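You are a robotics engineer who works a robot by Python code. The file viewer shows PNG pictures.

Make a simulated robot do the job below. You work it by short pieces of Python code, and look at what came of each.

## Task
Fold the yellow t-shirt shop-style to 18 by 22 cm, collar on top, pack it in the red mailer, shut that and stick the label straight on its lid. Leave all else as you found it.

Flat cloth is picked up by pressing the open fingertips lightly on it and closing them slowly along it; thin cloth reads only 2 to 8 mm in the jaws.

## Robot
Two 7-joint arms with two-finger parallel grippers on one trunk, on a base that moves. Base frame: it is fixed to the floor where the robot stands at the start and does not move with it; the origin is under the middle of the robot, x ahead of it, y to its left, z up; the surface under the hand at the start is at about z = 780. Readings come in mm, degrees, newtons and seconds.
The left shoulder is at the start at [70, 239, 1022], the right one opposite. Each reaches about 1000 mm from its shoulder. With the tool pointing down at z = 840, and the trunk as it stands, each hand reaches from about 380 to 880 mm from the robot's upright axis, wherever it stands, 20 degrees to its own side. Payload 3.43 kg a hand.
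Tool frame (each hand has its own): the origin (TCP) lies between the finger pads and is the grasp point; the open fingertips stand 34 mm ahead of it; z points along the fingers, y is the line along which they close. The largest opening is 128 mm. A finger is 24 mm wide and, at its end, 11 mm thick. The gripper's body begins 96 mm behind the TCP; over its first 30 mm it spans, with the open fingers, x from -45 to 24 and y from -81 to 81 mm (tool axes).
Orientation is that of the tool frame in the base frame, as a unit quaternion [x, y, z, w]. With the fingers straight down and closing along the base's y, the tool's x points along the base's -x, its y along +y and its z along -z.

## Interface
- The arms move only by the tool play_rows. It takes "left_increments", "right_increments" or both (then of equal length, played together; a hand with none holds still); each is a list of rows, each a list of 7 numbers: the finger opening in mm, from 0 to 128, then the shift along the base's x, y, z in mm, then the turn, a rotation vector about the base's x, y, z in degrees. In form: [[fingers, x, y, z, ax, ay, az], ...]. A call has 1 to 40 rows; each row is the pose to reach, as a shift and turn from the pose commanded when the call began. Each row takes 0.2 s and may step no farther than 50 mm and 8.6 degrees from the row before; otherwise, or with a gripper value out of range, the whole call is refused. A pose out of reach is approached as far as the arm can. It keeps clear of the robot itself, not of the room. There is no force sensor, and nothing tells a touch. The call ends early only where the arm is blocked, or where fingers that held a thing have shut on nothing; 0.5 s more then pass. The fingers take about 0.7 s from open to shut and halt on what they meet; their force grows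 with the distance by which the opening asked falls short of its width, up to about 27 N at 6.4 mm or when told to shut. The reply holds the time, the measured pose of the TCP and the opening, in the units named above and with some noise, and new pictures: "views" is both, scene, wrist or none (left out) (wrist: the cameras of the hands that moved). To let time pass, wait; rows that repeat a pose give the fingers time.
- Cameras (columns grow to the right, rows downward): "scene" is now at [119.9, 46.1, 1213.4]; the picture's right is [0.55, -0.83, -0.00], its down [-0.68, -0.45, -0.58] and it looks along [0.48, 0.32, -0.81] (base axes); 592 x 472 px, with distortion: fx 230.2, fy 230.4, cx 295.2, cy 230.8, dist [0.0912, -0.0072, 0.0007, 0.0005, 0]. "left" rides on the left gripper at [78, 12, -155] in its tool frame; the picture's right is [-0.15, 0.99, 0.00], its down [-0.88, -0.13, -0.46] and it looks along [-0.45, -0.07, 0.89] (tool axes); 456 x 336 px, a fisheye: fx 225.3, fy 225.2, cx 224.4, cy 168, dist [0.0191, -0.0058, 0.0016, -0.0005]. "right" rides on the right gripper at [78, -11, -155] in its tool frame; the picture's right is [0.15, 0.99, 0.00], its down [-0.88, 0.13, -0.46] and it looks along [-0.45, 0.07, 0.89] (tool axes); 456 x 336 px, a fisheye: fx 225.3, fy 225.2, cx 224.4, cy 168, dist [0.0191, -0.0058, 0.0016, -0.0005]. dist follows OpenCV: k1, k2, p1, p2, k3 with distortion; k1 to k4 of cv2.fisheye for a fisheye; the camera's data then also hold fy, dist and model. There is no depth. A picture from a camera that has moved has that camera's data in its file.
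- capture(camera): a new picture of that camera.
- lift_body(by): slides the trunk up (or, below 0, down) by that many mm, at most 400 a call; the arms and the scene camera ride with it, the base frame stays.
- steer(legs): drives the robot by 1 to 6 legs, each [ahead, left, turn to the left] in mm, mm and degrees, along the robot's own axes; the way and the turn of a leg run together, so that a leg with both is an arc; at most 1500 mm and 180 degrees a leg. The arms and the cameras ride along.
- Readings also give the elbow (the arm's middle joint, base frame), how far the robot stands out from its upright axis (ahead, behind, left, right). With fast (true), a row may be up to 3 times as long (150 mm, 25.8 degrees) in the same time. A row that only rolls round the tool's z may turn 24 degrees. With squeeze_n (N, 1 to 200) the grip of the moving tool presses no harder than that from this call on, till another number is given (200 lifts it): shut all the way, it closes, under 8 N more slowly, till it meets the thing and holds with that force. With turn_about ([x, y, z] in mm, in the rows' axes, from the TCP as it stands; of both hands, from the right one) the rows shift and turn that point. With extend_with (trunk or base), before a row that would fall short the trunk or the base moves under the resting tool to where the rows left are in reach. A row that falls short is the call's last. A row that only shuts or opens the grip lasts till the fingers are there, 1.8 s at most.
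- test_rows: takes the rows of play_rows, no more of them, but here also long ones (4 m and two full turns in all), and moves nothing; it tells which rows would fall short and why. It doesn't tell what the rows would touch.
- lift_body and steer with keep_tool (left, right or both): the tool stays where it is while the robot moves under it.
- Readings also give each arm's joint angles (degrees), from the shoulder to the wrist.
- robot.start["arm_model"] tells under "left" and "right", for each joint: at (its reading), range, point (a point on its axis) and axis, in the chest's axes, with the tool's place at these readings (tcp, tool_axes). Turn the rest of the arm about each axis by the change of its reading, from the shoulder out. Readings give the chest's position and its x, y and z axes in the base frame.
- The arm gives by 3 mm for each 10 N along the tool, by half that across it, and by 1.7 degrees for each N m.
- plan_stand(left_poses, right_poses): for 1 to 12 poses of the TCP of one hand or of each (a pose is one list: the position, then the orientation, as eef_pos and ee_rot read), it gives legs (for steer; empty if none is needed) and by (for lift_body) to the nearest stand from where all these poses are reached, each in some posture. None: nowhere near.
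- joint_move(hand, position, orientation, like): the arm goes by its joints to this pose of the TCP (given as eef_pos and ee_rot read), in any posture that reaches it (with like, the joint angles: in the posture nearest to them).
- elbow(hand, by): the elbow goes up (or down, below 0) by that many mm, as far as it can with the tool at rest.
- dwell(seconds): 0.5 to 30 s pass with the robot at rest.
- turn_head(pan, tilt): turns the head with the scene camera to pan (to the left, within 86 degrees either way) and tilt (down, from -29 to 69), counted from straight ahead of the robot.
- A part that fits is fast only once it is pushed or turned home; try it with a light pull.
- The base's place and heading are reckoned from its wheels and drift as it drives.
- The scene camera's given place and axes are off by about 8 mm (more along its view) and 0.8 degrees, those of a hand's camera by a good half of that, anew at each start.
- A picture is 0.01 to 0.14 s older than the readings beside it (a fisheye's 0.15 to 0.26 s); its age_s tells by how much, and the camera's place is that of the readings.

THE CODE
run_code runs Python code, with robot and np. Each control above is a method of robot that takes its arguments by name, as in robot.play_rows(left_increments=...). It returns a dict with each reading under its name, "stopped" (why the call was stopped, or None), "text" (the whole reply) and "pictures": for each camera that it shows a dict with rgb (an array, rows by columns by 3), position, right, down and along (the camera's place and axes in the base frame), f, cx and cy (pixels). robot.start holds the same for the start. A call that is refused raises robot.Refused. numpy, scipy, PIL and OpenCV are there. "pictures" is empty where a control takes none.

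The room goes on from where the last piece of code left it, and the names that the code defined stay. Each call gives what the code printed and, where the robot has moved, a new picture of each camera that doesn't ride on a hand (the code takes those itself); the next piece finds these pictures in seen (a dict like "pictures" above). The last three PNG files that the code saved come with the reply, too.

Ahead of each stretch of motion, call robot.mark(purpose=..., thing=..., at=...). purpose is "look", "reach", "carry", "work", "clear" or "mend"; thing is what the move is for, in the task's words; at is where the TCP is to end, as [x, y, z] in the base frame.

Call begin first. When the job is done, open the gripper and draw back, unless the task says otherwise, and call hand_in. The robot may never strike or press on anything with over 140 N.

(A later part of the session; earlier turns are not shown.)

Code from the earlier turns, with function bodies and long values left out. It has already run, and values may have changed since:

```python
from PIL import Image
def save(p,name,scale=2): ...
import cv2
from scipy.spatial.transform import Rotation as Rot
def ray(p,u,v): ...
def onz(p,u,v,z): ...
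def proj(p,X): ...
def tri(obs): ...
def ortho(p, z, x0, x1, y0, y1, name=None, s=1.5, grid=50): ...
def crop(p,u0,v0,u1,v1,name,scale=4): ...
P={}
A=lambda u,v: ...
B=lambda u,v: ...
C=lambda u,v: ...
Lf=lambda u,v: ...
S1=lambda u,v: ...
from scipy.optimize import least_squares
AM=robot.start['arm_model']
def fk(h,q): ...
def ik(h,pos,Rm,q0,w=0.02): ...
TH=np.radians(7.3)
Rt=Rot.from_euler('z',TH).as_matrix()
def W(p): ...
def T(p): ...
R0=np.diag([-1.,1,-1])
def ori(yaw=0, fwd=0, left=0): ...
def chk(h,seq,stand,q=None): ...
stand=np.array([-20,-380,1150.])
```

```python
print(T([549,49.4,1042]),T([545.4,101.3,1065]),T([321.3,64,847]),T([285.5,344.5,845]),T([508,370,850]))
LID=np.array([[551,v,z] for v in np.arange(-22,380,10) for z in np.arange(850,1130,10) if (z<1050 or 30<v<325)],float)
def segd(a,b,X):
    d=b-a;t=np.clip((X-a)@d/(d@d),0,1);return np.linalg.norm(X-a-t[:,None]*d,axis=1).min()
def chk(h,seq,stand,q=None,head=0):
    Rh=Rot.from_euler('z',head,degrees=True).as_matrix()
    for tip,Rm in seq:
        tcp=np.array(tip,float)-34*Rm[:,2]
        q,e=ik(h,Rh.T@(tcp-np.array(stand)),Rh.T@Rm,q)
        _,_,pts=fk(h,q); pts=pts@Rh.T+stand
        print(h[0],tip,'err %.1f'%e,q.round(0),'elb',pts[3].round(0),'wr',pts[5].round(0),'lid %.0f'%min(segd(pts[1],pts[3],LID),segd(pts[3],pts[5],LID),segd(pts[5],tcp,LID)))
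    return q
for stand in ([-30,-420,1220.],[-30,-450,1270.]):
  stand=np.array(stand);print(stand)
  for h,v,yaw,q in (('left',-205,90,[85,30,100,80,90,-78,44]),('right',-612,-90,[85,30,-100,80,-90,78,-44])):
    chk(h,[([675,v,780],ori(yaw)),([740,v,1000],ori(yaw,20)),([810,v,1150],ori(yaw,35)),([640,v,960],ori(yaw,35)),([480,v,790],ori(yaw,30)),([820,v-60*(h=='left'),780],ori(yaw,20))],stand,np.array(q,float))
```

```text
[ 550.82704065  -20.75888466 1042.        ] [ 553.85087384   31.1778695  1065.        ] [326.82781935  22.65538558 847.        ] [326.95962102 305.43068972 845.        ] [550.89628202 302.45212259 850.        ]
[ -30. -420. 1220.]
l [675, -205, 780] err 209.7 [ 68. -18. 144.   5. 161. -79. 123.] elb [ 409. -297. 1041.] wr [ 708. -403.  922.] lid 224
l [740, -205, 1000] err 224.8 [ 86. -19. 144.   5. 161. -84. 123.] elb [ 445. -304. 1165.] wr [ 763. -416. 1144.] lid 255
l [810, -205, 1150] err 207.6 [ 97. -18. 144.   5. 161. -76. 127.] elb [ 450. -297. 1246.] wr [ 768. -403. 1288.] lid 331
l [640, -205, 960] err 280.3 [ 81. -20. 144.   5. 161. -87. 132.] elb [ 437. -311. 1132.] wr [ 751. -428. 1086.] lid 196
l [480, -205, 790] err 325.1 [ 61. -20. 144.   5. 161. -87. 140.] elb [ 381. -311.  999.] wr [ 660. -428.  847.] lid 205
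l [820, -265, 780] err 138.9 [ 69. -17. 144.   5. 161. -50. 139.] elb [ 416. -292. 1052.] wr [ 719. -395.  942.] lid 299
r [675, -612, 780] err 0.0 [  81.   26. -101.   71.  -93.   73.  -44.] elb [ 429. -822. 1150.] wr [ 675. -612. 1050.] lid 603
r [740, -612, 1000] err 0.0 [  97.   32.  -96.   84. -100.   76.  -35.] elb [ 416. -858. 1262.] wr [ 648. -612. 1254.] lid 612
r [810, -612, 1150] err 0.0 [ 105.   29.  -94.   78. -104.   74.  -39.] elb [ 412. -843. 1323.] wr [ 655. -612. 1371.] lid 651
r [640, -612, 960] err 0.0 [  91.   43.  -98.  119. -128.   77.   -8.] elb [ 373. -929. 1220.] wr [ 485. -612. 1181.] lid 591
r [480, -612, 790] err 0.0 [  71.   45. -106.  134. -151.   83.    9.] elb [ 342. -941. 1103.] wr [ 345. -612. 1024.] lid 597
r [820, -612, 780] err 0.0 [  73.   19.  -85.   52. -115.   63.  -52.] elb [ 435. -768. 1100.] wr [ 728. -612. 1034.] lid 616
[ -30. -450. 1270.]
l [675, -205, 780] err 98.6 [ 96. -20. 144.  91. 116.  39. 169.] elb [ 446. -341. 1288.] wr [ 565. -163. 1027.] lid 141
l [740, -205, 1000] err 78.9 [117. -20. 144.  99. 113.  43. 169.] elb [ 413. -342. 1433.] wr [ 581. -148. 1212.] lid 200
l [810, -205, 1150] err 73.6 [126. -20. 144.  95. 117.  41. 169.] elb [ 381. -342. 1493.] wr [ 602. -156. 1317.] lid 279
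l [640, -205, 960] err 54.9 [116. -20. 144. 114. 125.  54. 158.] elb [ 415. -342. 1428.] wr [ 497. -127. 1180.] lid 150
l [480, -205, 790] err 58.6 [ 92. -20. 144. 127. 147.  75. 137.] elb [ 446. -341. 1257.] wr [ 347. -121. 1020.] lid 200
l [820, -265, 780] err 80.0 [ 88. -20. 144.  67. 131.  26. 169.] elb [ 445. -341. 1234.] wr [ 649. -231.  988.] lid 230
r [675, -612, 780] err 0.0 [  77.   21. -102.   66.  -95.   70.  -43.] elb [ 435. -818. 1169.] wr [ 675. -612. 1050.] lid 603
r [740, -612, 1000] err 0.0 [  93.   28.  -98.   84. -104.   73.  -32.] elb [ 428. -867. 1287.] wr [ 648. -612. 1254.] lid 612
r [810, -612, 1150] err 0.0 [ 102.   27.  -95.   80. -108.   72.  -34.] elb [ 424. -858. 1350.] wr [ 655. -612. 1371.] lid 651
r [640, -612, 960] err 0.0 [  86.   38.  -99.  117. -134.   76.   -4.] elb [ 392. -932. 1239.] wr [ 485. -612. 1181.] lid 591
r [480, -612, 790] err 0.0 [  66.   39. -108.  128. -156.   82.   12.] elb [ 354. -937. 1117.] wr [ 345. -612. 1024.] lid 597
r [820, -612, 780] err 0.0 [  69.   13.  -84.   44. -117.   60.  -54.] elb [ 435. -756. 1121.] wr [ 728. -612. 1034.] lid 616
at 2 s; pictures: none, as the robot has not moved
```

```python
for stand in ([-30,-420,1220.],[-30,-450,1270.]):
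  stand=np.array(stand);print(stand)
  for h,v,yaw,q in (('left',-205,90,[85,30,-100,80,-90,78,-44]),('left',-205,90,[85,30,-100,80,90,-78,136]),('left',-205,-90,[85,30,-100,80,90,-78,-44])):
    print(yaw)
    chk(h,[([675,v,780],ori(yaw)),([740,v,1000],ori(yaw,20)),([810,v,1150],ori(yaw,35)),([640,v,960],ori(yaw,35)),([480,v,790],ori(yaw,30)),([820,v-60*(h=='left'),780],ori(yaw,20))],stand,np.array(q,float))
```

```text
[ -30. -420. 1220.]
90
l [675, -205, 780] err 0.0 [  81.   29. -101.   71.  -93.   73.  -46.] elb [ 422.   -5. 1152.] wr [ 675. -205. 1050.] lid 99
l [740, -205, 1000] err 0.0 [  97.   34.  -96.   85. -100.   75.  -38.] elb [ 407.   32. 1262.] wr [ 648. -205. 1254.] lid 175
l [810, -205, 1150] err 0.0 [ 105.   32.  -93.   78. -104.   74.  -41.] elb [ 404.   16. 1321.] wr [ 655. -205. 1371.] lid 241
l [640, -205, 960] err 0.0 [  90.   46.  -97.  119. -128.   75.  -11.] elb [ 356.  105. 1219.] wr [ 485. -205. 1181.] lid 175
l [480, -205, 790] err 0.0 [  70.   49. -105.  134. -152.   80.    6.] elb [ 319.  121. 1109.] wr [ 345. -205. 1024.] lid 205
l [820, -265, 780] err 0.0 [  73.   15.  -85.   51. -116.   64.  -51.] elb [ 440.  -99. 1099.] wr [ 728. -265. 1034.] lid 131
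90
l [675, -205, 780] err 0.0 [  81.   29. -101.   71.   87.  -73.  134.] elb [ 422.   -5. 1152.] wr [ 675. -205. 1050.] lid 99
l [740, -205, 1000] err 0.0 [ 97.  34. -96.  85.  80. -75. 142.] elb [ 407.   32. 1262.] wr [ 648. -205. 1254.] lid 175
l [810, -205, 1150] err 0.0 [105.  32. -93.  78.  76. -74. 139.] elb [ 404.   16. 1321.] wr [ 655. -205. 1371.] lid 241
l [640, -205, 960] err 0.0 [ 89.  46. -96. 119.  52. -76. 169.] elb [ 355.  105. 1216.] wr [ 485. -205. 1181.] lid 174
l [480, -205, 790] err 0.0 [ 45.  49. -75. 134.  26. -89. 169.] elb [ 259.  122. 1016.] wr [ 345. -205. 1024.] lid 205
l [820, -265, 780] err 0.0 [ 65.  14. -65.  51.  49. -72. 124.] elb [ 428. -110. 1059.] wr [ 728. -265. 1034.] lid 136
-90
l [675, -205, 780] err 0.0 [  81.   29. -101.   71.   87.  -73.  -46.] elb [ 422.   -5. 1152.] wr [ 675. -205. 1050.] lid 99
l [740, -205, 1000] err 0.0 [ 97.  34. -96.  85.  80. -75. -38.] elb [ 407.   32. 1262.] wr [ 648. -205. 1254.] lid 175
l [810, -205, 1150] err 0.0 [105.  32. -93.  78.  76. -74. -41.] elb [ 404.   16. 1321.] wr [ 655. -205. 1371.] lid 241
l [640, -205, 960] err 0.0 [ 90.  46. -97. 119.  52. -75. -11.] elb [ 356.  105. 1219.] wr [ 485. -205. 1181.] lid 175
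l [480, -205, 790] err 0.0 [  70.   49. -106.  134.   28.  -80.    6.] elb [ 319.  121. 1109.] wr [ 345. -205. 1024.] lid 205
l [820, -265, 780] err 0.0 [ 73.  15. -85.  51.  64. -64. -51.] elb [ 440.  -99. 1099.] wr [ 728. -265. 1034.] lid 131
[ -30. -450. 1270.]
90
l [675, -205, 780] err 0.0 [  76.   29. -102.   67.  -94.   69.  -50.] elb [ 414.  -31. 1175.] wr [ 675. -205. 1050.] lid 119
l [740, -205, 1000] err 0.0 [  92.   37.  -97.   85. -103.   71.  -39.] elb [ 397.   20. 1284.] wr [ 648. -205. 1254.] lid 193
l [810, -205, 1150] err 0.0 [ 101.   36.  -94.   81. -107.   70.  -41.] elb [ 397.   11. 1342.] wr [ 655. -205. 1371.] lid 259
l [640, -205, 960] err 0.0 [  84.   50.  -98.  118. -133.   71.  -12.] elb [ 336.   93. 1238.] wr [ 485. -205. 1181.] lid 185
l [480, -205, 790] err 0.0 [  63.   53. -105.  129. -158.   73.    3.] elb [ 288.  109. 1136.] wr [ 345. -205. 1024.] lid 205
l [820, -265, 780] err 0.0 [  68.   15.  -82.   45. -118.   60.  -56.] elb [ 430. -129. 1120.] wr [ 728. -265. 1034.] lid 160
90
l [675, -205, 780] err 0.0 [  76.   29. -102.   67.   86.  -69.  130.] elb [ 414.  -30. 1175.] wr [ 675. -205. 1050.] lid 119
l [740, -205, 1000] err 0.0 [ 92.  37. -97.  85.  77. -71. 141.] elb [ 397.   20. 1284.] wr [ 648. -205. 1254.] lid 193
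l [810, -205, 1150] err 0.0 [101.  36. -94.  81.  73. -70. 139.] elb [ 397.   11. 1342.] wr [ 655. -205. 1371.] lid 259
l [640, -205, 960] err 0.0 [ 84.  50. -98. 118.  47. -71. 168.] elb [ 336.   93. 1238.] wr [ 485. -205. 1181.] lid 185
l [480, -205, 790] err 0.0 [ 43.  53. -80. 129.  22. -79. 169.] elb [ 234.  111. 1069.] wr [ 345. -205. 1024.] lid 205
l [820, -265, 780] err 0.0 [ 63.  14. -66.  45.  50. -65. 120.] elb [ 420. -137. 1092.] wr [ 728. -265. 1034.] lid 161
-90
l [675, -205, 780] err 0.0 [  76.   29. -102.   67.   86.  -69.  -50.] elb [ 414.  -30. 1175.] wr [ 675. -205. 1050.] lid 119
l [740, -205, 1000] err 0.0 [ 92.  37. -97.  85.  77. -71. -39.] elb [ 397.   20. 1284.] wr [ 648. -205. 1254.] lid 193
l [810, -205, 1150] err 0.0 [101.  36. -94.  81.  73. -70. -41.] elb [ 397.   11. 1342.] wr [ 655. -205. 1371.] lid 259
l [640, -205, 960] err 0.0 [ 84.  50. -98. 118.  47. -71. -12.] elb [ 336.   93. 1238.] wr [ 485. -205. 1181.] lid 185
l [480, -205, 790] err 0.0 [  63.   53. -105.  129.   22.  -73.    3.] elb [ 288.  109. 1136.] wr [ 345. -205. 1024.] lid 205
l [820, -265, 780] err 0.0 [ 68.  15. -82.  45.  62. -60. -56.] elb [ 430. -129. 1120.] wr [ 728. -265. 1034.] lid 160
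at 2 s; pictures: none, as the robot has not moved
```

```python
robot.mark(purpose="reach",thing="yellow t-shirt",at=[583,66,1215])
r=robot.lift_body(by=230)
print(r['text'])
for c in ['scene','left','right']:
    P[c+'1']=robot.capture(camera=c)['pictures'][c]
robot.mark(purpose="look",thing="floor in front of the yellow t-shirt",at=[583,66,1215])
r=robot.turn_head(pan=-60,tilt=55)
P['s2']=r['pictures']['scene']
save(P['left1'],'l.png');save(P['right1'],'r.png');save(P['scene1'],'s.png')
```

```text
t: 4.9
left_eef_pos: [365.0, 471.4, 1199.1]
left_ee_rot: [0.0, 1.0, 0.002, 0.0]
left_grip_width: 128.0
left_joint angles: [8.3, 104.7, 14.4, 126.0, 115.2, -99.2, 38.8]
left_elbow: [84.0, 652.0, 1370.0]
right_eef_pos: [584.0, 65.8, 1214.0]
right_ee_rot: [0.0, 1.0, -0.001, -0.003]
right_grip_width: 128.0
right_joint angles: [109.4, 6.1, -86.7, 81.0, -71.5, 98.1, -103.1]
right_elbow: [474.0, -253.0, 1395.0]
trunk travel left (down, up): [-732.0, 208.0]
robot x, y, heading: [1.7, -0.7, 0.2]
stands out: [630.0, 300.0, 740.0, 320.0]
chest position: [4.2, 2.6, 1250.0]
chest axes: [[1.0, 0.0, -0.0034], [0.0, 1.0, -0.0021], [0.0034, 0.0021, 1.0]]
head pan, tilt: [-20.0, 50.1]
at 6 s; pictures: scene, l.png, r.png, s.png
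```

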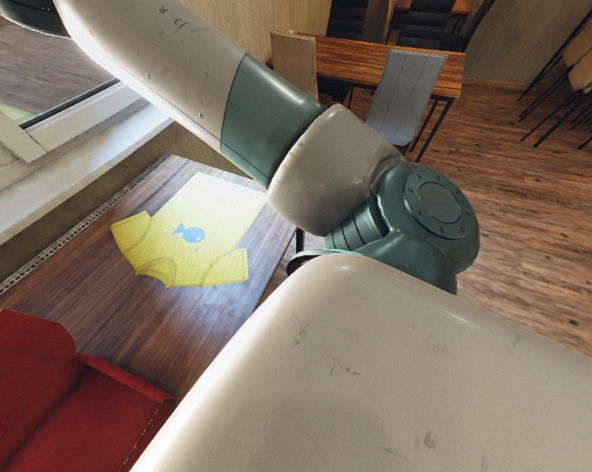

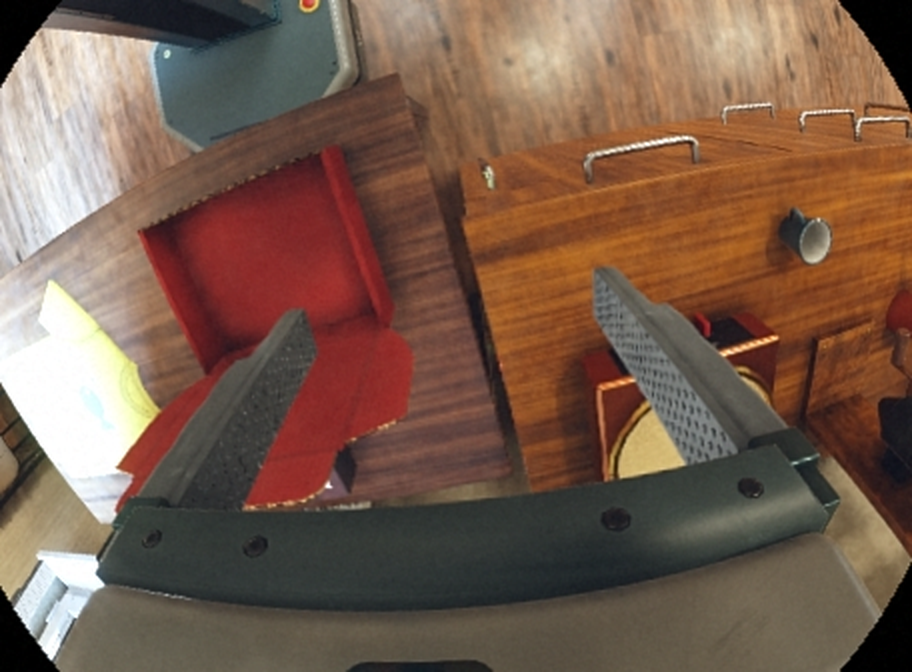

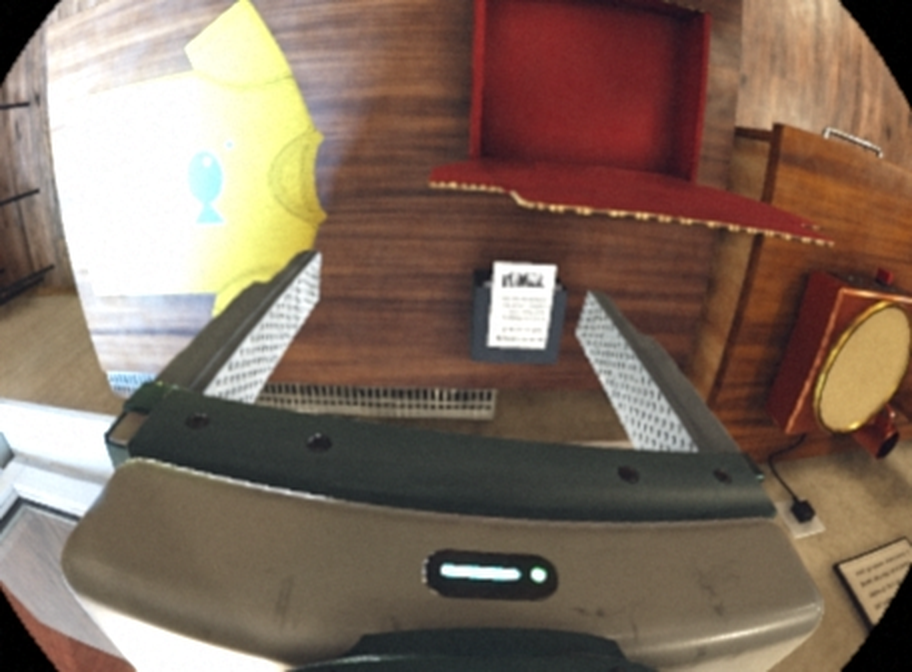

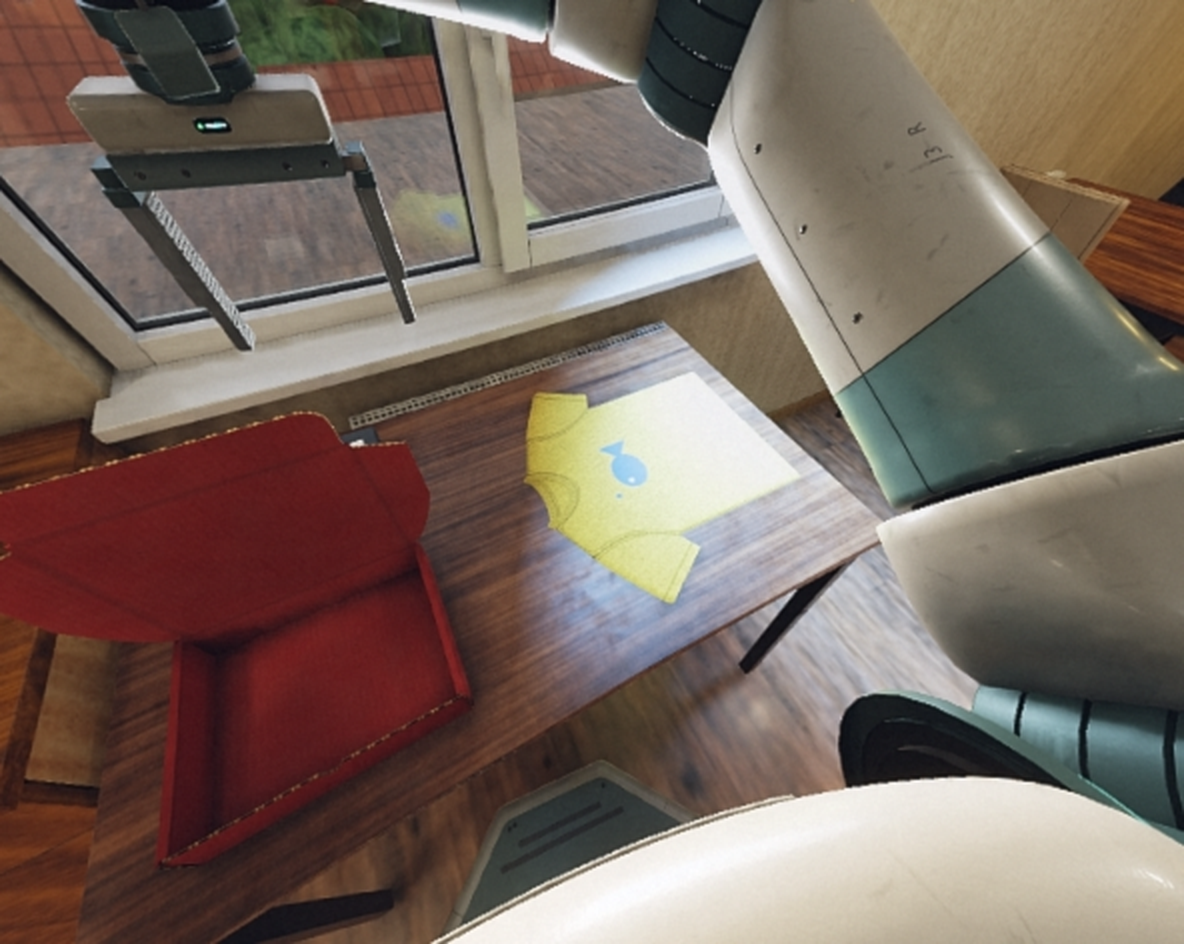

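```python
print('leg foot',T(onz(P['scene1'],373,334,0)))
print('label',tri([(P['right0'],779/3-.33,531/3-.33),(P['right1'],494/2-.25,261/2-.25)]))
robot.mark(purpose="reach",thing="yellow t-shirt",at=[598,-300,1214])
r=robot.steer(legs=[[-4,-440,7.1]])
print(r['text'])
r=robot.turn_head(pan=0,tilt=55)
for c in ['scene','left','right']:
    P[c+'2']=robot.capture(camera=c)['pictures'][c]
def toT(p):
    q=dict(p)
    for k in ('position','right','down','along'): q[k]=T(p[k])
    return q
save(P['right2'],'r.png');save(P['scene2'],'s.png')
ortho(toT(P['scene2']),780,250,950,-750,50,'o.png',s=1.5)
```

```text
leg foot [ 293.86080766 -644.1600435     0.        ]
label (array([659.3, 131.3, 848. ]), [0.7, 0.7])
t: 9.2
left_eef_pos: [324.4, 81.0, 1198.8]
left_ee_rot: [-0.067, 0.998, 0.0, 0.0]
left_grip_width: 128.0
left_joint angles: [8.5, 104.6, 14.4, 125.8, 115.2, -99.3, 38.7]
left_elbow: [22.0, 220.0, 1369.0]
right_eef_pos: [595.2, -291.3, 1214.5]
right_ee_rot: [-0.067, 0.998, -0.002, -0.002]
right_grip_width: 128.0
right_joint angles: [109.5, 6.0, -86.7, 80.9, -71.5, 98.1, -103.1]
right_elbow: [529.0, -623.0, 1395.0]
trunk travel left (down, up): [-730.0, 210.0]
robot x, y, heading: [26.8, -439.0, 7.8]
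stands out: [630.0, 300.0, 740.0, 310.0]
chest position: [29.4, -432.3, 1250.0]
chest axes: [[0.9911, 0.1333, -0.0033], [-0.1334, 0.9911, -0.0036], [0.0028, 0.004, 1.0]]
head pan, tilt: [-59.9, 54.9]
at 11 s; pictures: scene, r.png, s.png, o.png
```

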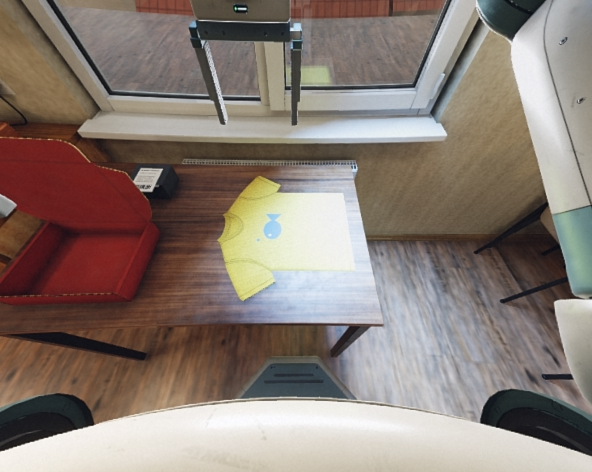

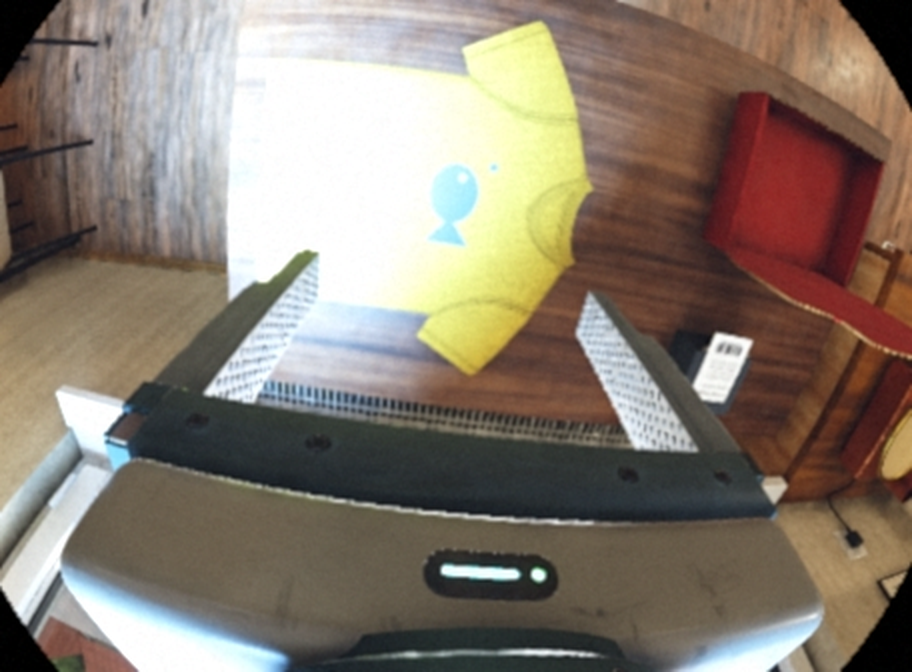

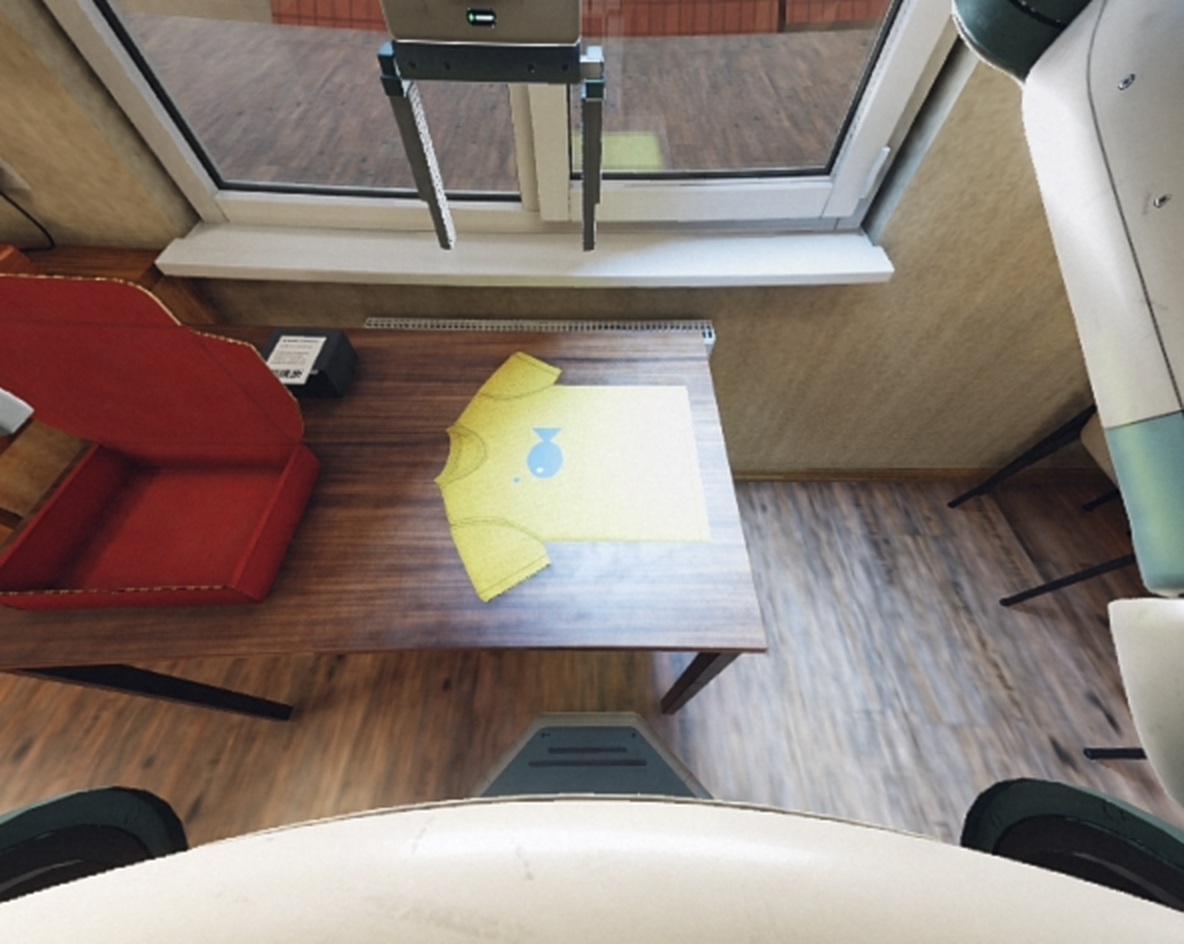

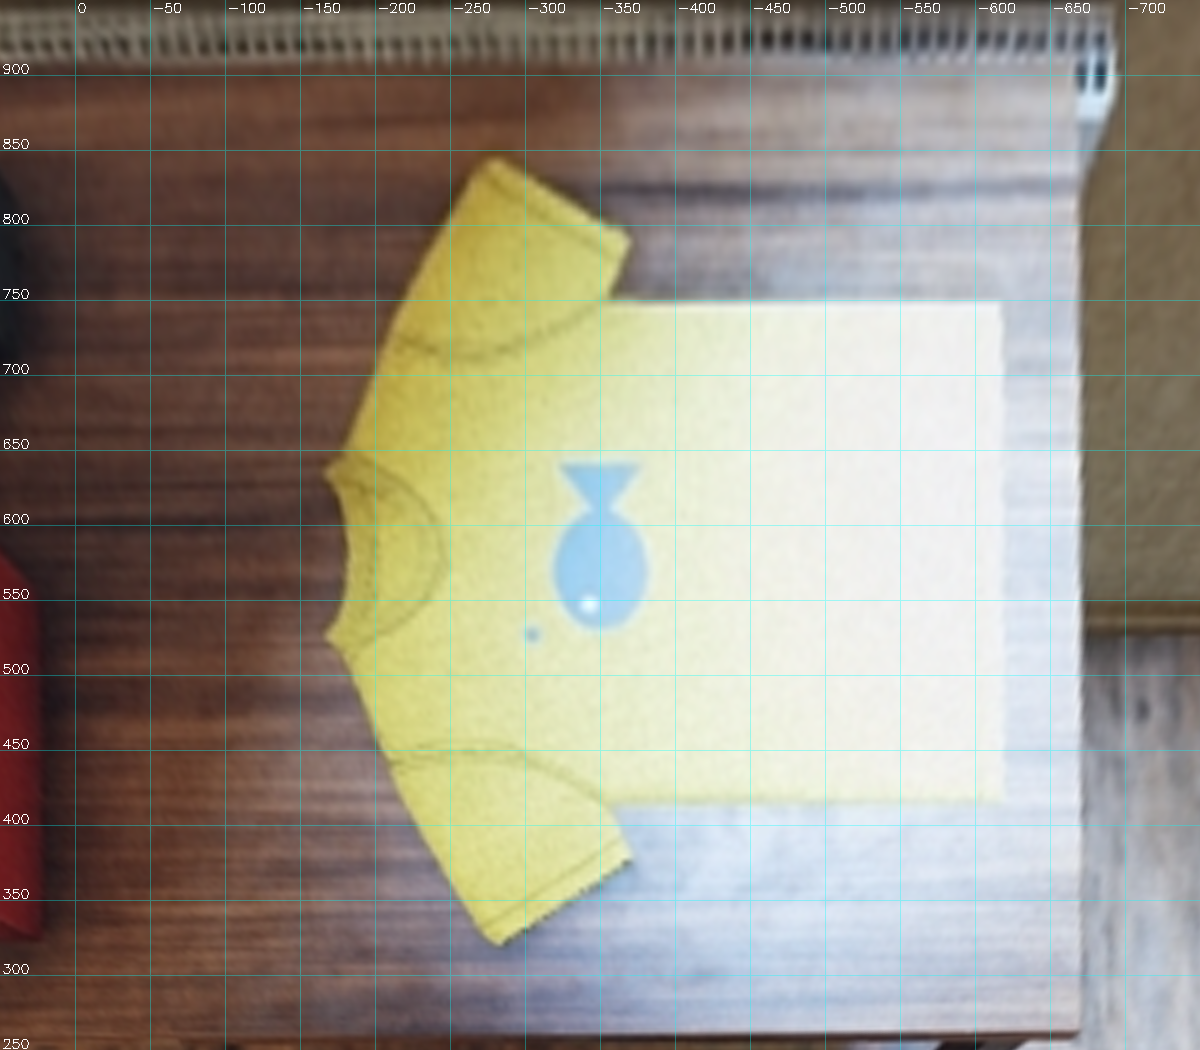

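```python
LAST=r
def pose(r,h):
    return np.array(r[h+'_eef_pos'],float),Rot.from_quat(r[h+'_ee_rot']).as_matrix()
def overlay(p,pts,box,name,scale=6,lines=None,gain=1.0):
    u0,v0,u1,v1=box
    im=Image.fromarray(np.clip(p['rgb']*gain,0,255).astype('uint8')).crop(box); im=np.array(im.resize((im.width*scale,im.height*scale),Image.BICUBIC))
    f=lambda X:(proj(p,X)-[u0,v0]+.5)*scale
    if pts is not None:
      for a in f(pts): cv2.circle(im,(int(a[0]),int(a[1])),3,(0,255,0),-1)
    for L in lines or []:
        L=np.array(L,float); D=np.vstack([np.linspace(L[i],L[i+1],12) for i in range(len(L)-1)])
        cv2.polylines(im,[f(D).astype('int32')],False,(0,255,255),1,cv2.LINE_AA)
    if name: Image.fromarray(im).save(name)
    return im
def tips(r,h):
    p,R=pose(r,h);w=r[h+'_grip_width']/2
    return np.array([p+R@np.array([x,s*(w+t),34]) for s in(-1,1) for t in(0,11) for x in(12,-12)])
overlay(P['right2'],tips(r,'right'),(120,105,340,190),'a.png')
overlay(P['left2'],tips(r,'left'),(120,115,340,200),'b.png')
overlay(P['scene2'],tips(r,'right'),(180,10,320,140),'c.png',8)
```

```text
at 11 s; pictures: a.png, b.png, c.png
```

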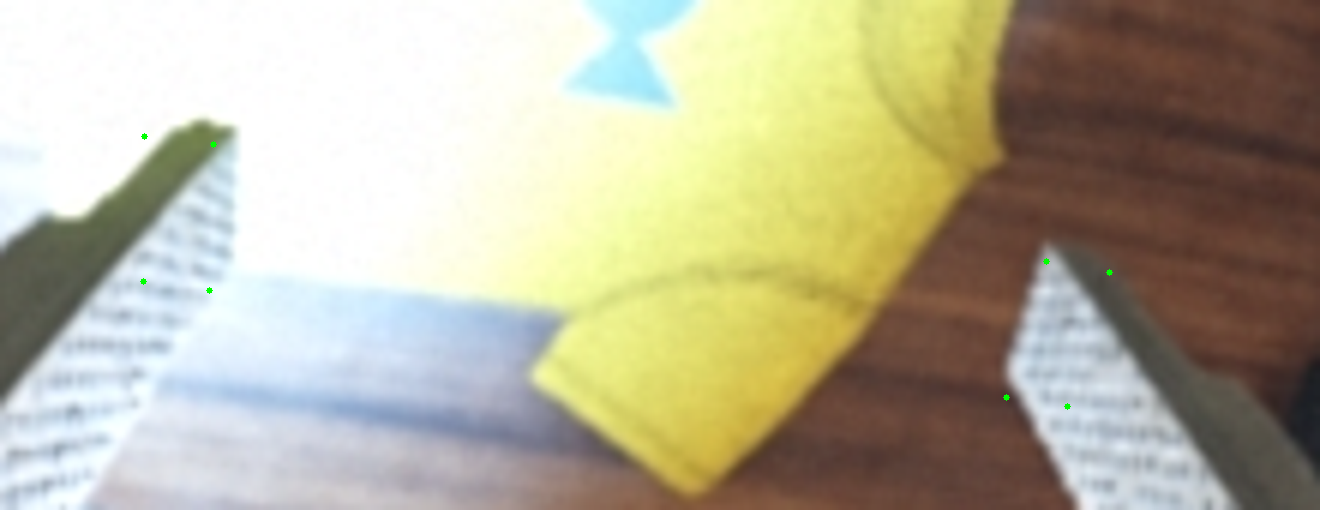

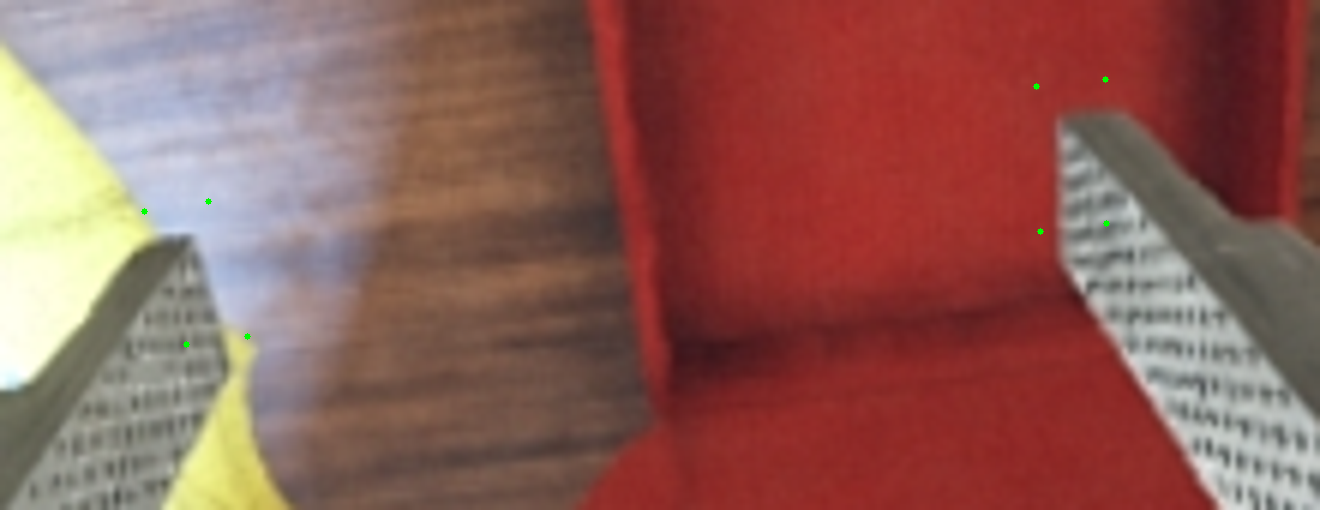

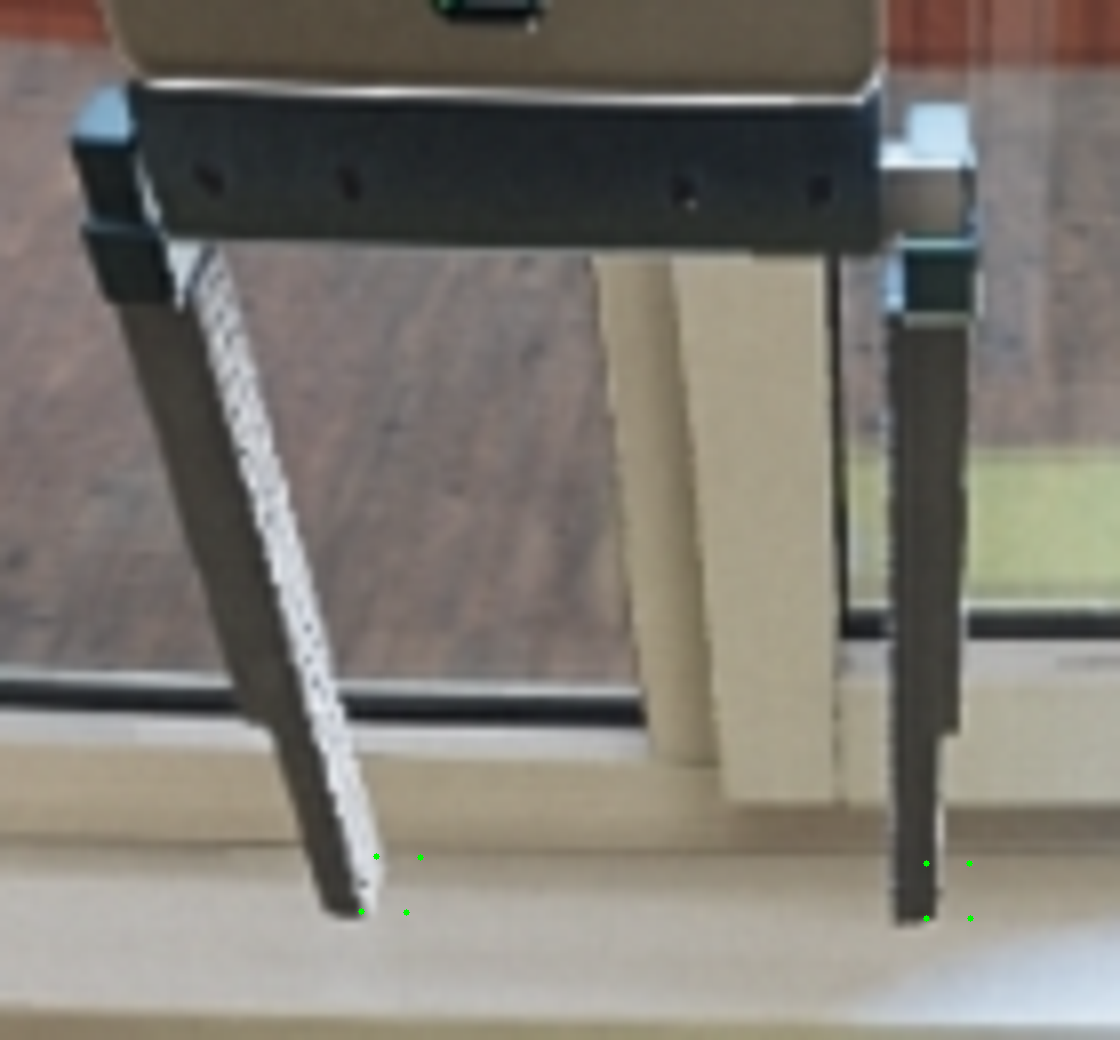

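```python
CAL={'scene':np.zeros(6),'left':np.zeros(6),'right':np.zeros(6)}
def camof(k): return 'left' if k.startswith('left') else 'right' if k.startswith('right') else 'scene'
def corr(p,c,drift=None,cal=None):
    # calibrated camera, in the table frame
    d=CAL[c] if cal is None else cal
    R=np.stack([p['right'],p['down'],p['along']],1).astype(float)
    U,_,Vt=np.linalg.svd(R);R=U@Vt
    pos=np.array(p['position'],float)+R@d[:3]; R=R@Rot.from_rotvec(np.radians(d[3:])).as_matrix()
    pos=Rt.T@pos;R=Rt.T@R
    if drift is not None:
        Rz=Rot.from_euler('z',drift[2],degrees=True).as_matrix(); pos=Rz@pos+[drift[0],drift[1],0];R=Rz@R
    q=dict(p);q.update(position=pos,right=R[:,0],down=R[:,1],along=R[:,2]);return q
def patch(p,c,half,z=781,s=1.0):
    im=ortho(p,z,c[0]-half,c[0]+half,c[1]-half,c[1]+half,None,s).astype('float32')
    return im
def feat(im,mode):
    g=im[...,0]-im[...,2] if mode=='col' else im.mean(2)
    return cv2.GaussianBlur(g,(0,0),1.2)
def match(pref,p,c,mode,half=22,sr=22,z=781):
    a=feat(patch(pref,c,half,z),mode); b=feat(patch(p,c,half+sr,z),mode)
    m=cv2.matchTemplate(b,a,cv2.TM_CCOEFF_NORMED); _,mx,_,(j,i)=cv2.minMaxLoc(m)
    if not(0<i<m.shape[0]-1 and 0<j<m.shape[1]-1): return None,0
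    di=.5*(m[i-1,j]-m[i+1,j])/(m[i-1,j]-2*m[i,j]+m[i+1,j]); dj=.5*(m[i,j-1]-m[i,j+1])/(m[i,j-1]-2*m[i,j]+m[i,j+1])
    return proj(p,[c[0]-(i+di-sr),c[1]-(j+dj-sr),z])[0],mx
F={'neckN':(526,-167),'neckF':(636,-167),'slN1':(320,-282),'slN2':(377,-370),'slF1':(845,-279),'slF2':(790,-370),'pitF':(750,-356),'dot':(527,-304),'eye':(547,-343),'tail':(625,-350),'hemN':(416,-618),'hemF':(749,-618),'shN':(442,-208),'shF':(724,-210)}
views=['scene0','s1','scene1','s2','scene2','right0','right1','right2','left1','left2']
OBS=[]
ref=corr(P['scene2'],'scene')
for k in views:
    p=corr(P[k],camof(k)); out=[]
    for n,c in F.items():
        uv0=proj(p,[*c,781])[0]
        if not(8<uv0[0]<p['rgb'].shape[1]-8 and 8<uv0[1]<p['rgb'].shape[0]-8): continue
        best=max([match(ref,p,c,m) for m in('col','g')],key=lambda t:t[1])
        if best[1]>0.88: OBS.append((k,n,best[0])); out.append('%s %.2f %s'%(n,best[1],(best[0]-uv0).round(1)))
    print(k,out)
save(P['left2'],'l.png',3)
```

```text
scene0 ['neckN 0.99 [0.3 1.2]', 'neckF 0.99 [0.6 1. ]', 'slN1 0.97 [-0.5  1.3]', 'slF1 0.99 [2.4 0.9]', 'slF2 0.98 [1.2 0.5]', 'pitF 0.99 [1.  1.6]', 'dot 0.96 [1.1 1.5]', 'eye 0.99 [0.8 1.9]', 'tail 0.99 [1.2 1.5]', 'shN 0.99 [-0.6  0.6]', 'shF 0.98 [0.5 1.3]']
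s1 ['neckN 0.99 [ 0.3 -1. ]', 'neckF 0.99 [ 0.4 -0.8]', 'slN1 0.99 [-0.5 -1.1]', 'slN2 0.99 [-0.5 -0.7]', 'slF1 0.99 [ 1.  -1.5]', 'slF2 1.00 [ 0.3 -1.5]', 'pitF 0.99 [ 0.2 -0.2]', 'dot 0.99 [ 0.3 -1. ]', 'eye 1.00 [ 0.3 -1. ]', 'tail 0.99 [ 0.5 -0.9]', 'hemF 0.96 [ 0.8 -1.2]', 'shN 1.00 [-0.9 -1.4]', 'shF 0.99 [ 0.5 -0.4]']
scene1 ['neckN 0.99 [ 0.1 -1.4]', 'neckF 1.00 [ 0.2 -1.1]', 'slN1 0.99 [-0.6 -1.5]', 'slN2 1.00 [-0.6 -1.3]', 'slF1 1.00 [ 0.6 -1. ]', 'slF2 1.00 [ 0.1 -1.1]', 'pitF 1.00 [ 0.1 -0.8]', 'dot 0.99 [ 0.  -1.1]', 'eye 1.00 [ 0.  -1.3]', 'tail 0.99 [ 0.2 -1.1]', 'hemF 0.97 [ 0.3 -1.1]', 'shN 1.00 [-0.  -1.3]', 'shF 1.00 [ 0.3 -1. ]']
s2 ['neckN 0.99 [-0.2 -2.5]', 'neckF 0.99 [ 0.4 -2.3]', 'slN1 0.99 [-1.  -1.9]', 'slN2 1.00 [-1.  -1.9]', 'slF1 0.99 [ 0.9 -2.3]', 'slF2 1.00 [-0.1 -1.9]', 'pitF 0.99 [-0.1 -1.5]', 'dot 0.99 [-0.4 -1.9]', 'eye 1.00 [-0.4 -1.9]', 'tail 0.99 [-0.1 -2. ]', 'hemF 0.98 [-0.  -1.9]', 'shN 1.00 [-1.4 -2.2]', 'shF 0.99 [ 0.5 -2. ]']
scene2 ['neckN 1.00 [ 0. -0.]', 'neckF 1.00 [ 0. -0.]', 'slN1 1.00 [-0. -0.]', 'slN2 1.00 [-0.  0.]', 'slF1 1.00 [-0.  0.]', 'slF2 1.00 [ 0. -0.]', 'pitF 1.00 [0. 0.]', 'dot 1.00 [-0.  0.]', 'eye 1.00 [0. 0.]', 'tail 1.00 [ 0. -0.]', 'hemN 1.00 [-0.  0.]', 'hemF 1.00 [0. 0.]', 'shN 1.00 [-0. -0.]', 'shF 1.00 [-0.  0.]']
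right0 ['neckN 0.99 [-1.8 -1.3]', 'neckF 0.92 [-4.4 -6.3]', 'pitF 0.93 [-2.4 -5.7]', 'tail 0.91 [-0.4 -3.4]', 'shN 0.98 [-0.5  0.7]']
right1 ['neckN 0.99 [-2. -1.]', 'neckF 0.99 [-2.7 -1.6]', 'pitF 0.95 [-2.2 -2.8]', 'dot 0.92 [-1.4 -1.7]', 'eye 0.94 [-1. -2.]', 'tail 0.98 [-1.4 -2.5]', 'hemF 0.90 [-2.  -2.7]', 'shN 0.99 [-1.1 -0.6]', 'shF 0.94 [5.3 6.2]']
right2 ['neckN 1.00 [-3.8 -1.8]', 'neckF 1.00 [-3.8 -2.4]', 'slN1 0.99 [-3.1 -0.6]', 'slN2 0.95 [-2.7 -1. ]', 'slF1 0.99 [-3.6 -4.1]', 'slF2 0.99 [-2.7 -3.8]', 'pitF 0.97 [-3.1 -2.9]', 'dot 0.99 [-3.3 -2.1]', 'eye 0.99 [-2.9 -2.5]', 'tail 0.99 [-3.1 -2.9]', 'shN 1.00 [-3.2 -1. ]', 'shF 1.00 [-3.6 -3. ]']
left1 ['neckN 0.99 [-1.   2.2]', 'slN1 0.95 [-1.1  1.8]', 'eye 0.89 [-1.   2.2]', 'tail 0.96 [-1.2  1.7]', 'shN 0.98 [0.1 2.4]']
left2 ['neckF 0.99 [-1.9  3.1]', 'slN1 0.98 [-1.9  2.4]', 'slN2 0.96 [-2.2  1.8]', 'slF1 0.99 [-2.4  2.4]', 'slF2 0.98 [-1.5  2.7]', 'hemN 0.89 [-2.   1.9]', 'shN 0.99 [-5.1 -1.7]', 'shF 1.00 [-1.8  2.7]']
at 11 s; pictures: l.png
```

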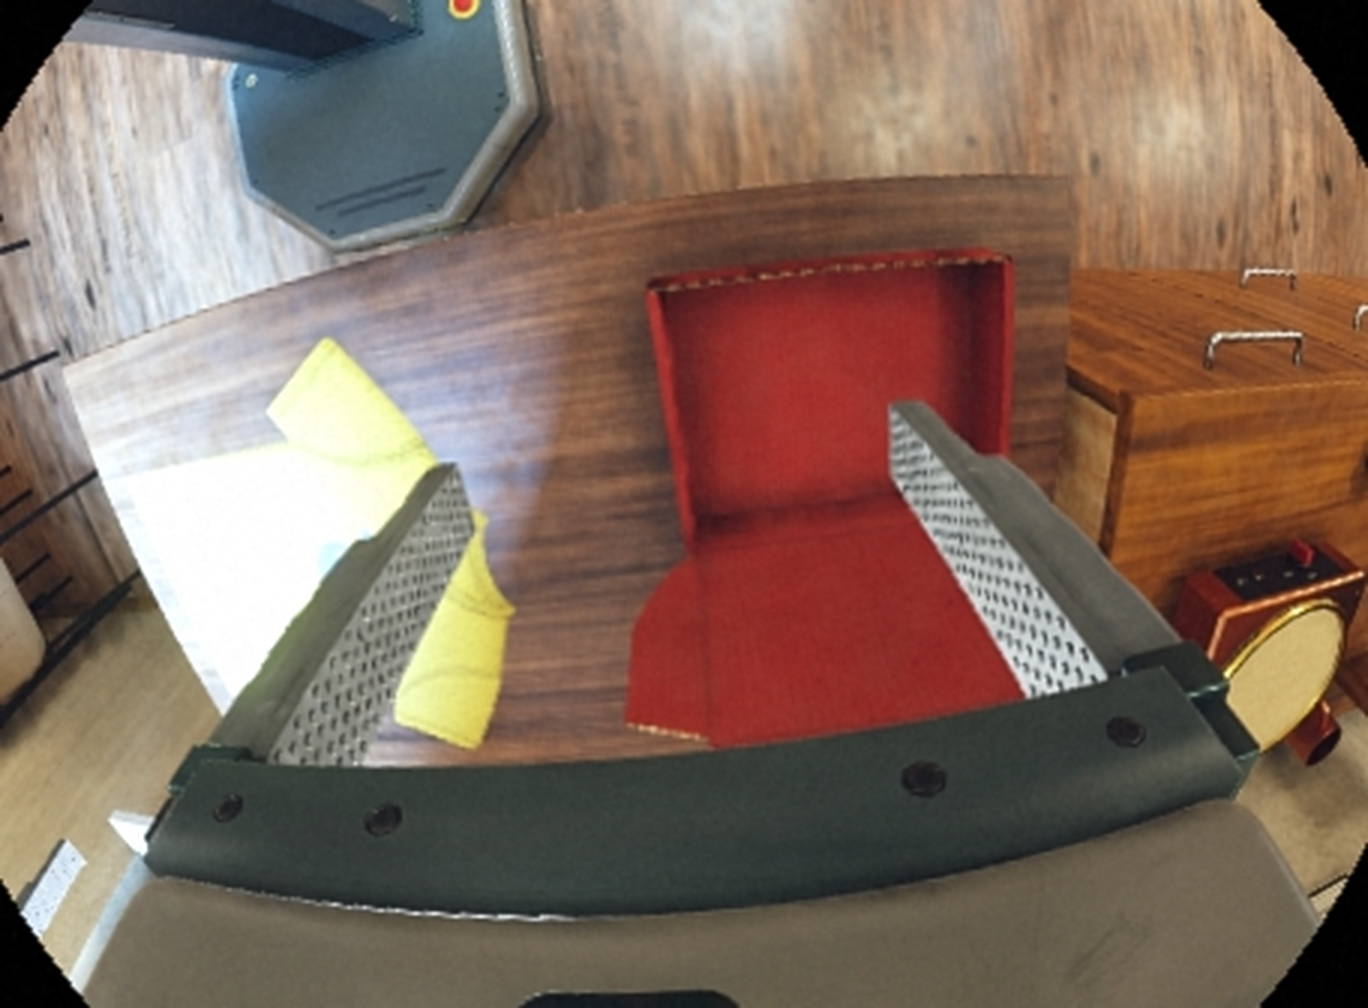

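```python
bad={('right0','neckF'),('right0','pitF'),('right1','shF'),('left2','shN'),('right0','tail'),('left1','eye')}
O=[o for o in OBS if (o[0],o[1]) not in bad]
cr=lambda o,s,u,v:np.array([o[0]+u/s-.5+.5/s,o[1]+v/s-.5+.5/s])
TO=[] # view, hand, tool point or screw index, pixel
for k,h,o,s,L in (('right2','right',(120,105),6,[((12,-64),(235,129)),((-12,-64),(234,265)),((12,64),(1047,243)),((-12,64),(1008,375))]),
                  ('left2','left',(120,115),6,[((12,-64),(191,236)),((-12,-64),(229,372)),((12,64),(1059,119)),((-12,64),(1060,262))]),
                  ('scene2','right',(180,10),8,[((12,64),(370,918)),((12,75),(326,913)),((12,-64),(893,922)),((12,-75),(937,920))])):
    for xy,px in L: TO.append((k,h,np.array([*xy,34.]),cr(o,s,*px)))
for k,h,o,s,L in (('right2','right',(0,0),2,[(197,421),(318,443),(628,475),(721,476)]),('left2','left',(0,0),3,[(227,807),(382,819),(924,778),(1126,731)]),('scene2','right',(180,10),8,[(819,188),(683,190),(349,185),(208,178)])):
    for i,px in enumerate(L): TO.append((k,h,i,cr(o,s,*px)))
G={'bFR':(327,23,846),'bFL':(327,305,846),'wing':(551,-21,1042),'tabFL':(260,400,780),'tabFR':(260,-670,780)}
GO=[('scene0','bFR',cr((200,0),4,598,1090)),('s1','bFR',cr((0,40),3,607,810)),('left0','bFR',cr((0,0),2,13,298)),('left2','bFR',cr((0,0),3,648,291)),('left1','bFR',cr((0,0),2,139,231)),('scene1','bFR',cr((0,0),2,468,698)),
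('scene0','bFL',cr((200,0),4,68,866)),('left0','bFL',cr((0,0),2,236,171)),('left2','bFL',cr((0,0),3,1012,258)),('scene1','bFL',cr((0,0),2,159,865)),
('scene0','wing',cr((200,0),4,1035,385)),('s1','wing',cr((0,40),3,467,245)),('right0','wing',cr((0,0),3,584,458)),('left2','wing',cr((0,0),3,626,723)),('right1','wing',cr((0,0),2,430,183)),
('left2','tabFL',cr((0,0),3,1073,177)),('left0','tabFL',cr((0,0),2,363,41)),('left1','tabFL',cr((0,0),2,397,73)),('left2','tabFR',cr((0,0),3,62,368)),('scene2','tabFR',cr((0,0),2,766,648))]
fn=list(F);gn=list(G)
def unpack(x):
    return dict(scene=x[0:6],left=x[6:12],right=x[12:18]),x[18:21],x[21],x[22:26],x[26:26+2*len(fn)].reshape(-1,2),x[26+2*len(fn):].reshape(-1,3)
def res(x,show=False):
    cal,dr,zt,sc,f,g=unpack(x)
    cams={k:corr(P[k],camof(k),None if k in('scene2','left2','right2') else dr,cal[camof(k)]) for k in views+['left0']}
    e=[]
    for k,n,uv in O: e.append((proj(cams[k],[*f[fn.index(n)],zt+2])[0]-uv)/0.3)
    for k,n,uv in GO: e.append((proj(cams[k],g[gn.index(n)])[0]-uv)/0.8)
    for k,h,t,uv in TO:
        if isinstance(t,int): t=np.array([sc[0],[-sc[3],-sc[2],sc[2],sc[3]][t],sc[1]])
        p,R=pose(LAST,h); e.append((proj(cams[k],T(p+R@t))[0]-uv)/0.6)
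    if show: print(np.array(e[len(O):]).round(1).tolist(), 'rms shirt',np.sqrt(np.mean(np.array(e[:len(O)])**2)))
    pr=np.r_[x[:3]/6,x[3:6]/.6,x[6:9]/4,x[9:12]/.4,x[12:15]/4,x[15:18]/.4,dr/[10,10,1],(zt-780)/10,(g[3,2]-zt)/2,(g[4,2]-zt)/2]
    return np.r_[np.ravel(e),pr]
x0=np.r_[np.zeros(21),780,20,-108,30,55,np.ravel([F[n] for n in fn]),np.ravel([G[n] for n in gn])]
sol=least_squares(res,x0,loss='soft_l1',f_scale=1.5)
cal,dr,zt,sc,f,g=unpack(sol.x);res(sol.x,True)
sd=np.sqrt(np.diag(np.linalg.inv(sol.jac.T@sol.jac)))
print({k:v.round(2) for k,v in cal.items()},dr.round(2),'zt',zt,sd[21],sc.round(1));print(dict(zip(fn,f.round(1).tolist())));print(dict(zip(gn,g.round(1).tolist())))
```

```text
[[-0.0, 1.0], [0.4, -0.4], [-0.2, -0.6], [0.6, -0.4], [-0.2, -0.2], [-3.2, -3.1], [-0.6, 1.1], [-0.0, 0.4], [-0.4, -0.3], [-0.7, -0.6], [0.5, 0.3], [-0.6, 0.1], [0.4, 0.1], [-0.2, -0.3], [-1.6, -0.0], [-1.1, 0.5], [-0.1, -0.5], [0.7, 0.2], [-0.8, -0.3], [-0.2, -0.3], [1.8, -1.1], [0.5, 0.5], [-0.6, -0.5], [-0.5, -0.7], [1.6, -0.4], [2.7, 0.5], [0.5, -0.6], [0.9, 1.5], [-0.1, -1.1], [-0.4, -0.2], [-0.3, -0.9], [-0.2, -0.5], [-0.0, 0.4], [-0.0, 0.6], [-0.4, -0.7], [-0.0, -0.1], [-0.1, -0.3], [-0.6, -0.5], [-0.2, 0.3], [-0.1, 0.2], [0.5, 0.7], [0.4, -0.0], [-0.2, -0.6], [0.1, -0.3]] rms shirt 0.7014463284712185
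{'scene': array([ 6.06, -3.43, -0.15, -0.36,  0.17,  0.27]), 'left': array([ 0.53, -5.11,  8.51,  0.24, -0.41, -0.08]), 'right': array([-3.31,  2.91, -7.29, -0.3 ,  0.27, -0.07])} [-0.44 -0.92  0.17] zt 778.1929296796753 0.9545210068869929 [  22.2 -102.8   29.6   53.8]
{'neckN': [526.0, -175.3], 'neckF': [635.8, -176.2], 'slN1': [319.9, -289.3], 'slN2': [376.3, -377.5], 'slF1': [842.9, -290.8], 'slF2': [789.1, -379.5], 'pitF': [748.0, -365.2], 'dot': [526.2, -312.9], 'eye': [545.7, -351.7], 'tail': [623.5, -359.3], 'hemN': [414.3, -626.6], 'hemF': [746.6, -629.0], 'shN': [443.2, -214.8], 'shF': [722.4, -219.3]}
{'bFR': [327.2, 17.5, 840.6], 'bFL': [327.2, 304.2, 839.7], 'wing': [554.7, -26.4, 1040.3], 'tabFL': [264.2, 400.2, 778.9], 'tabFR': [261.5, -675.8, 777.7]}
at 11 s; pictures: none, as the robot has not moved
```

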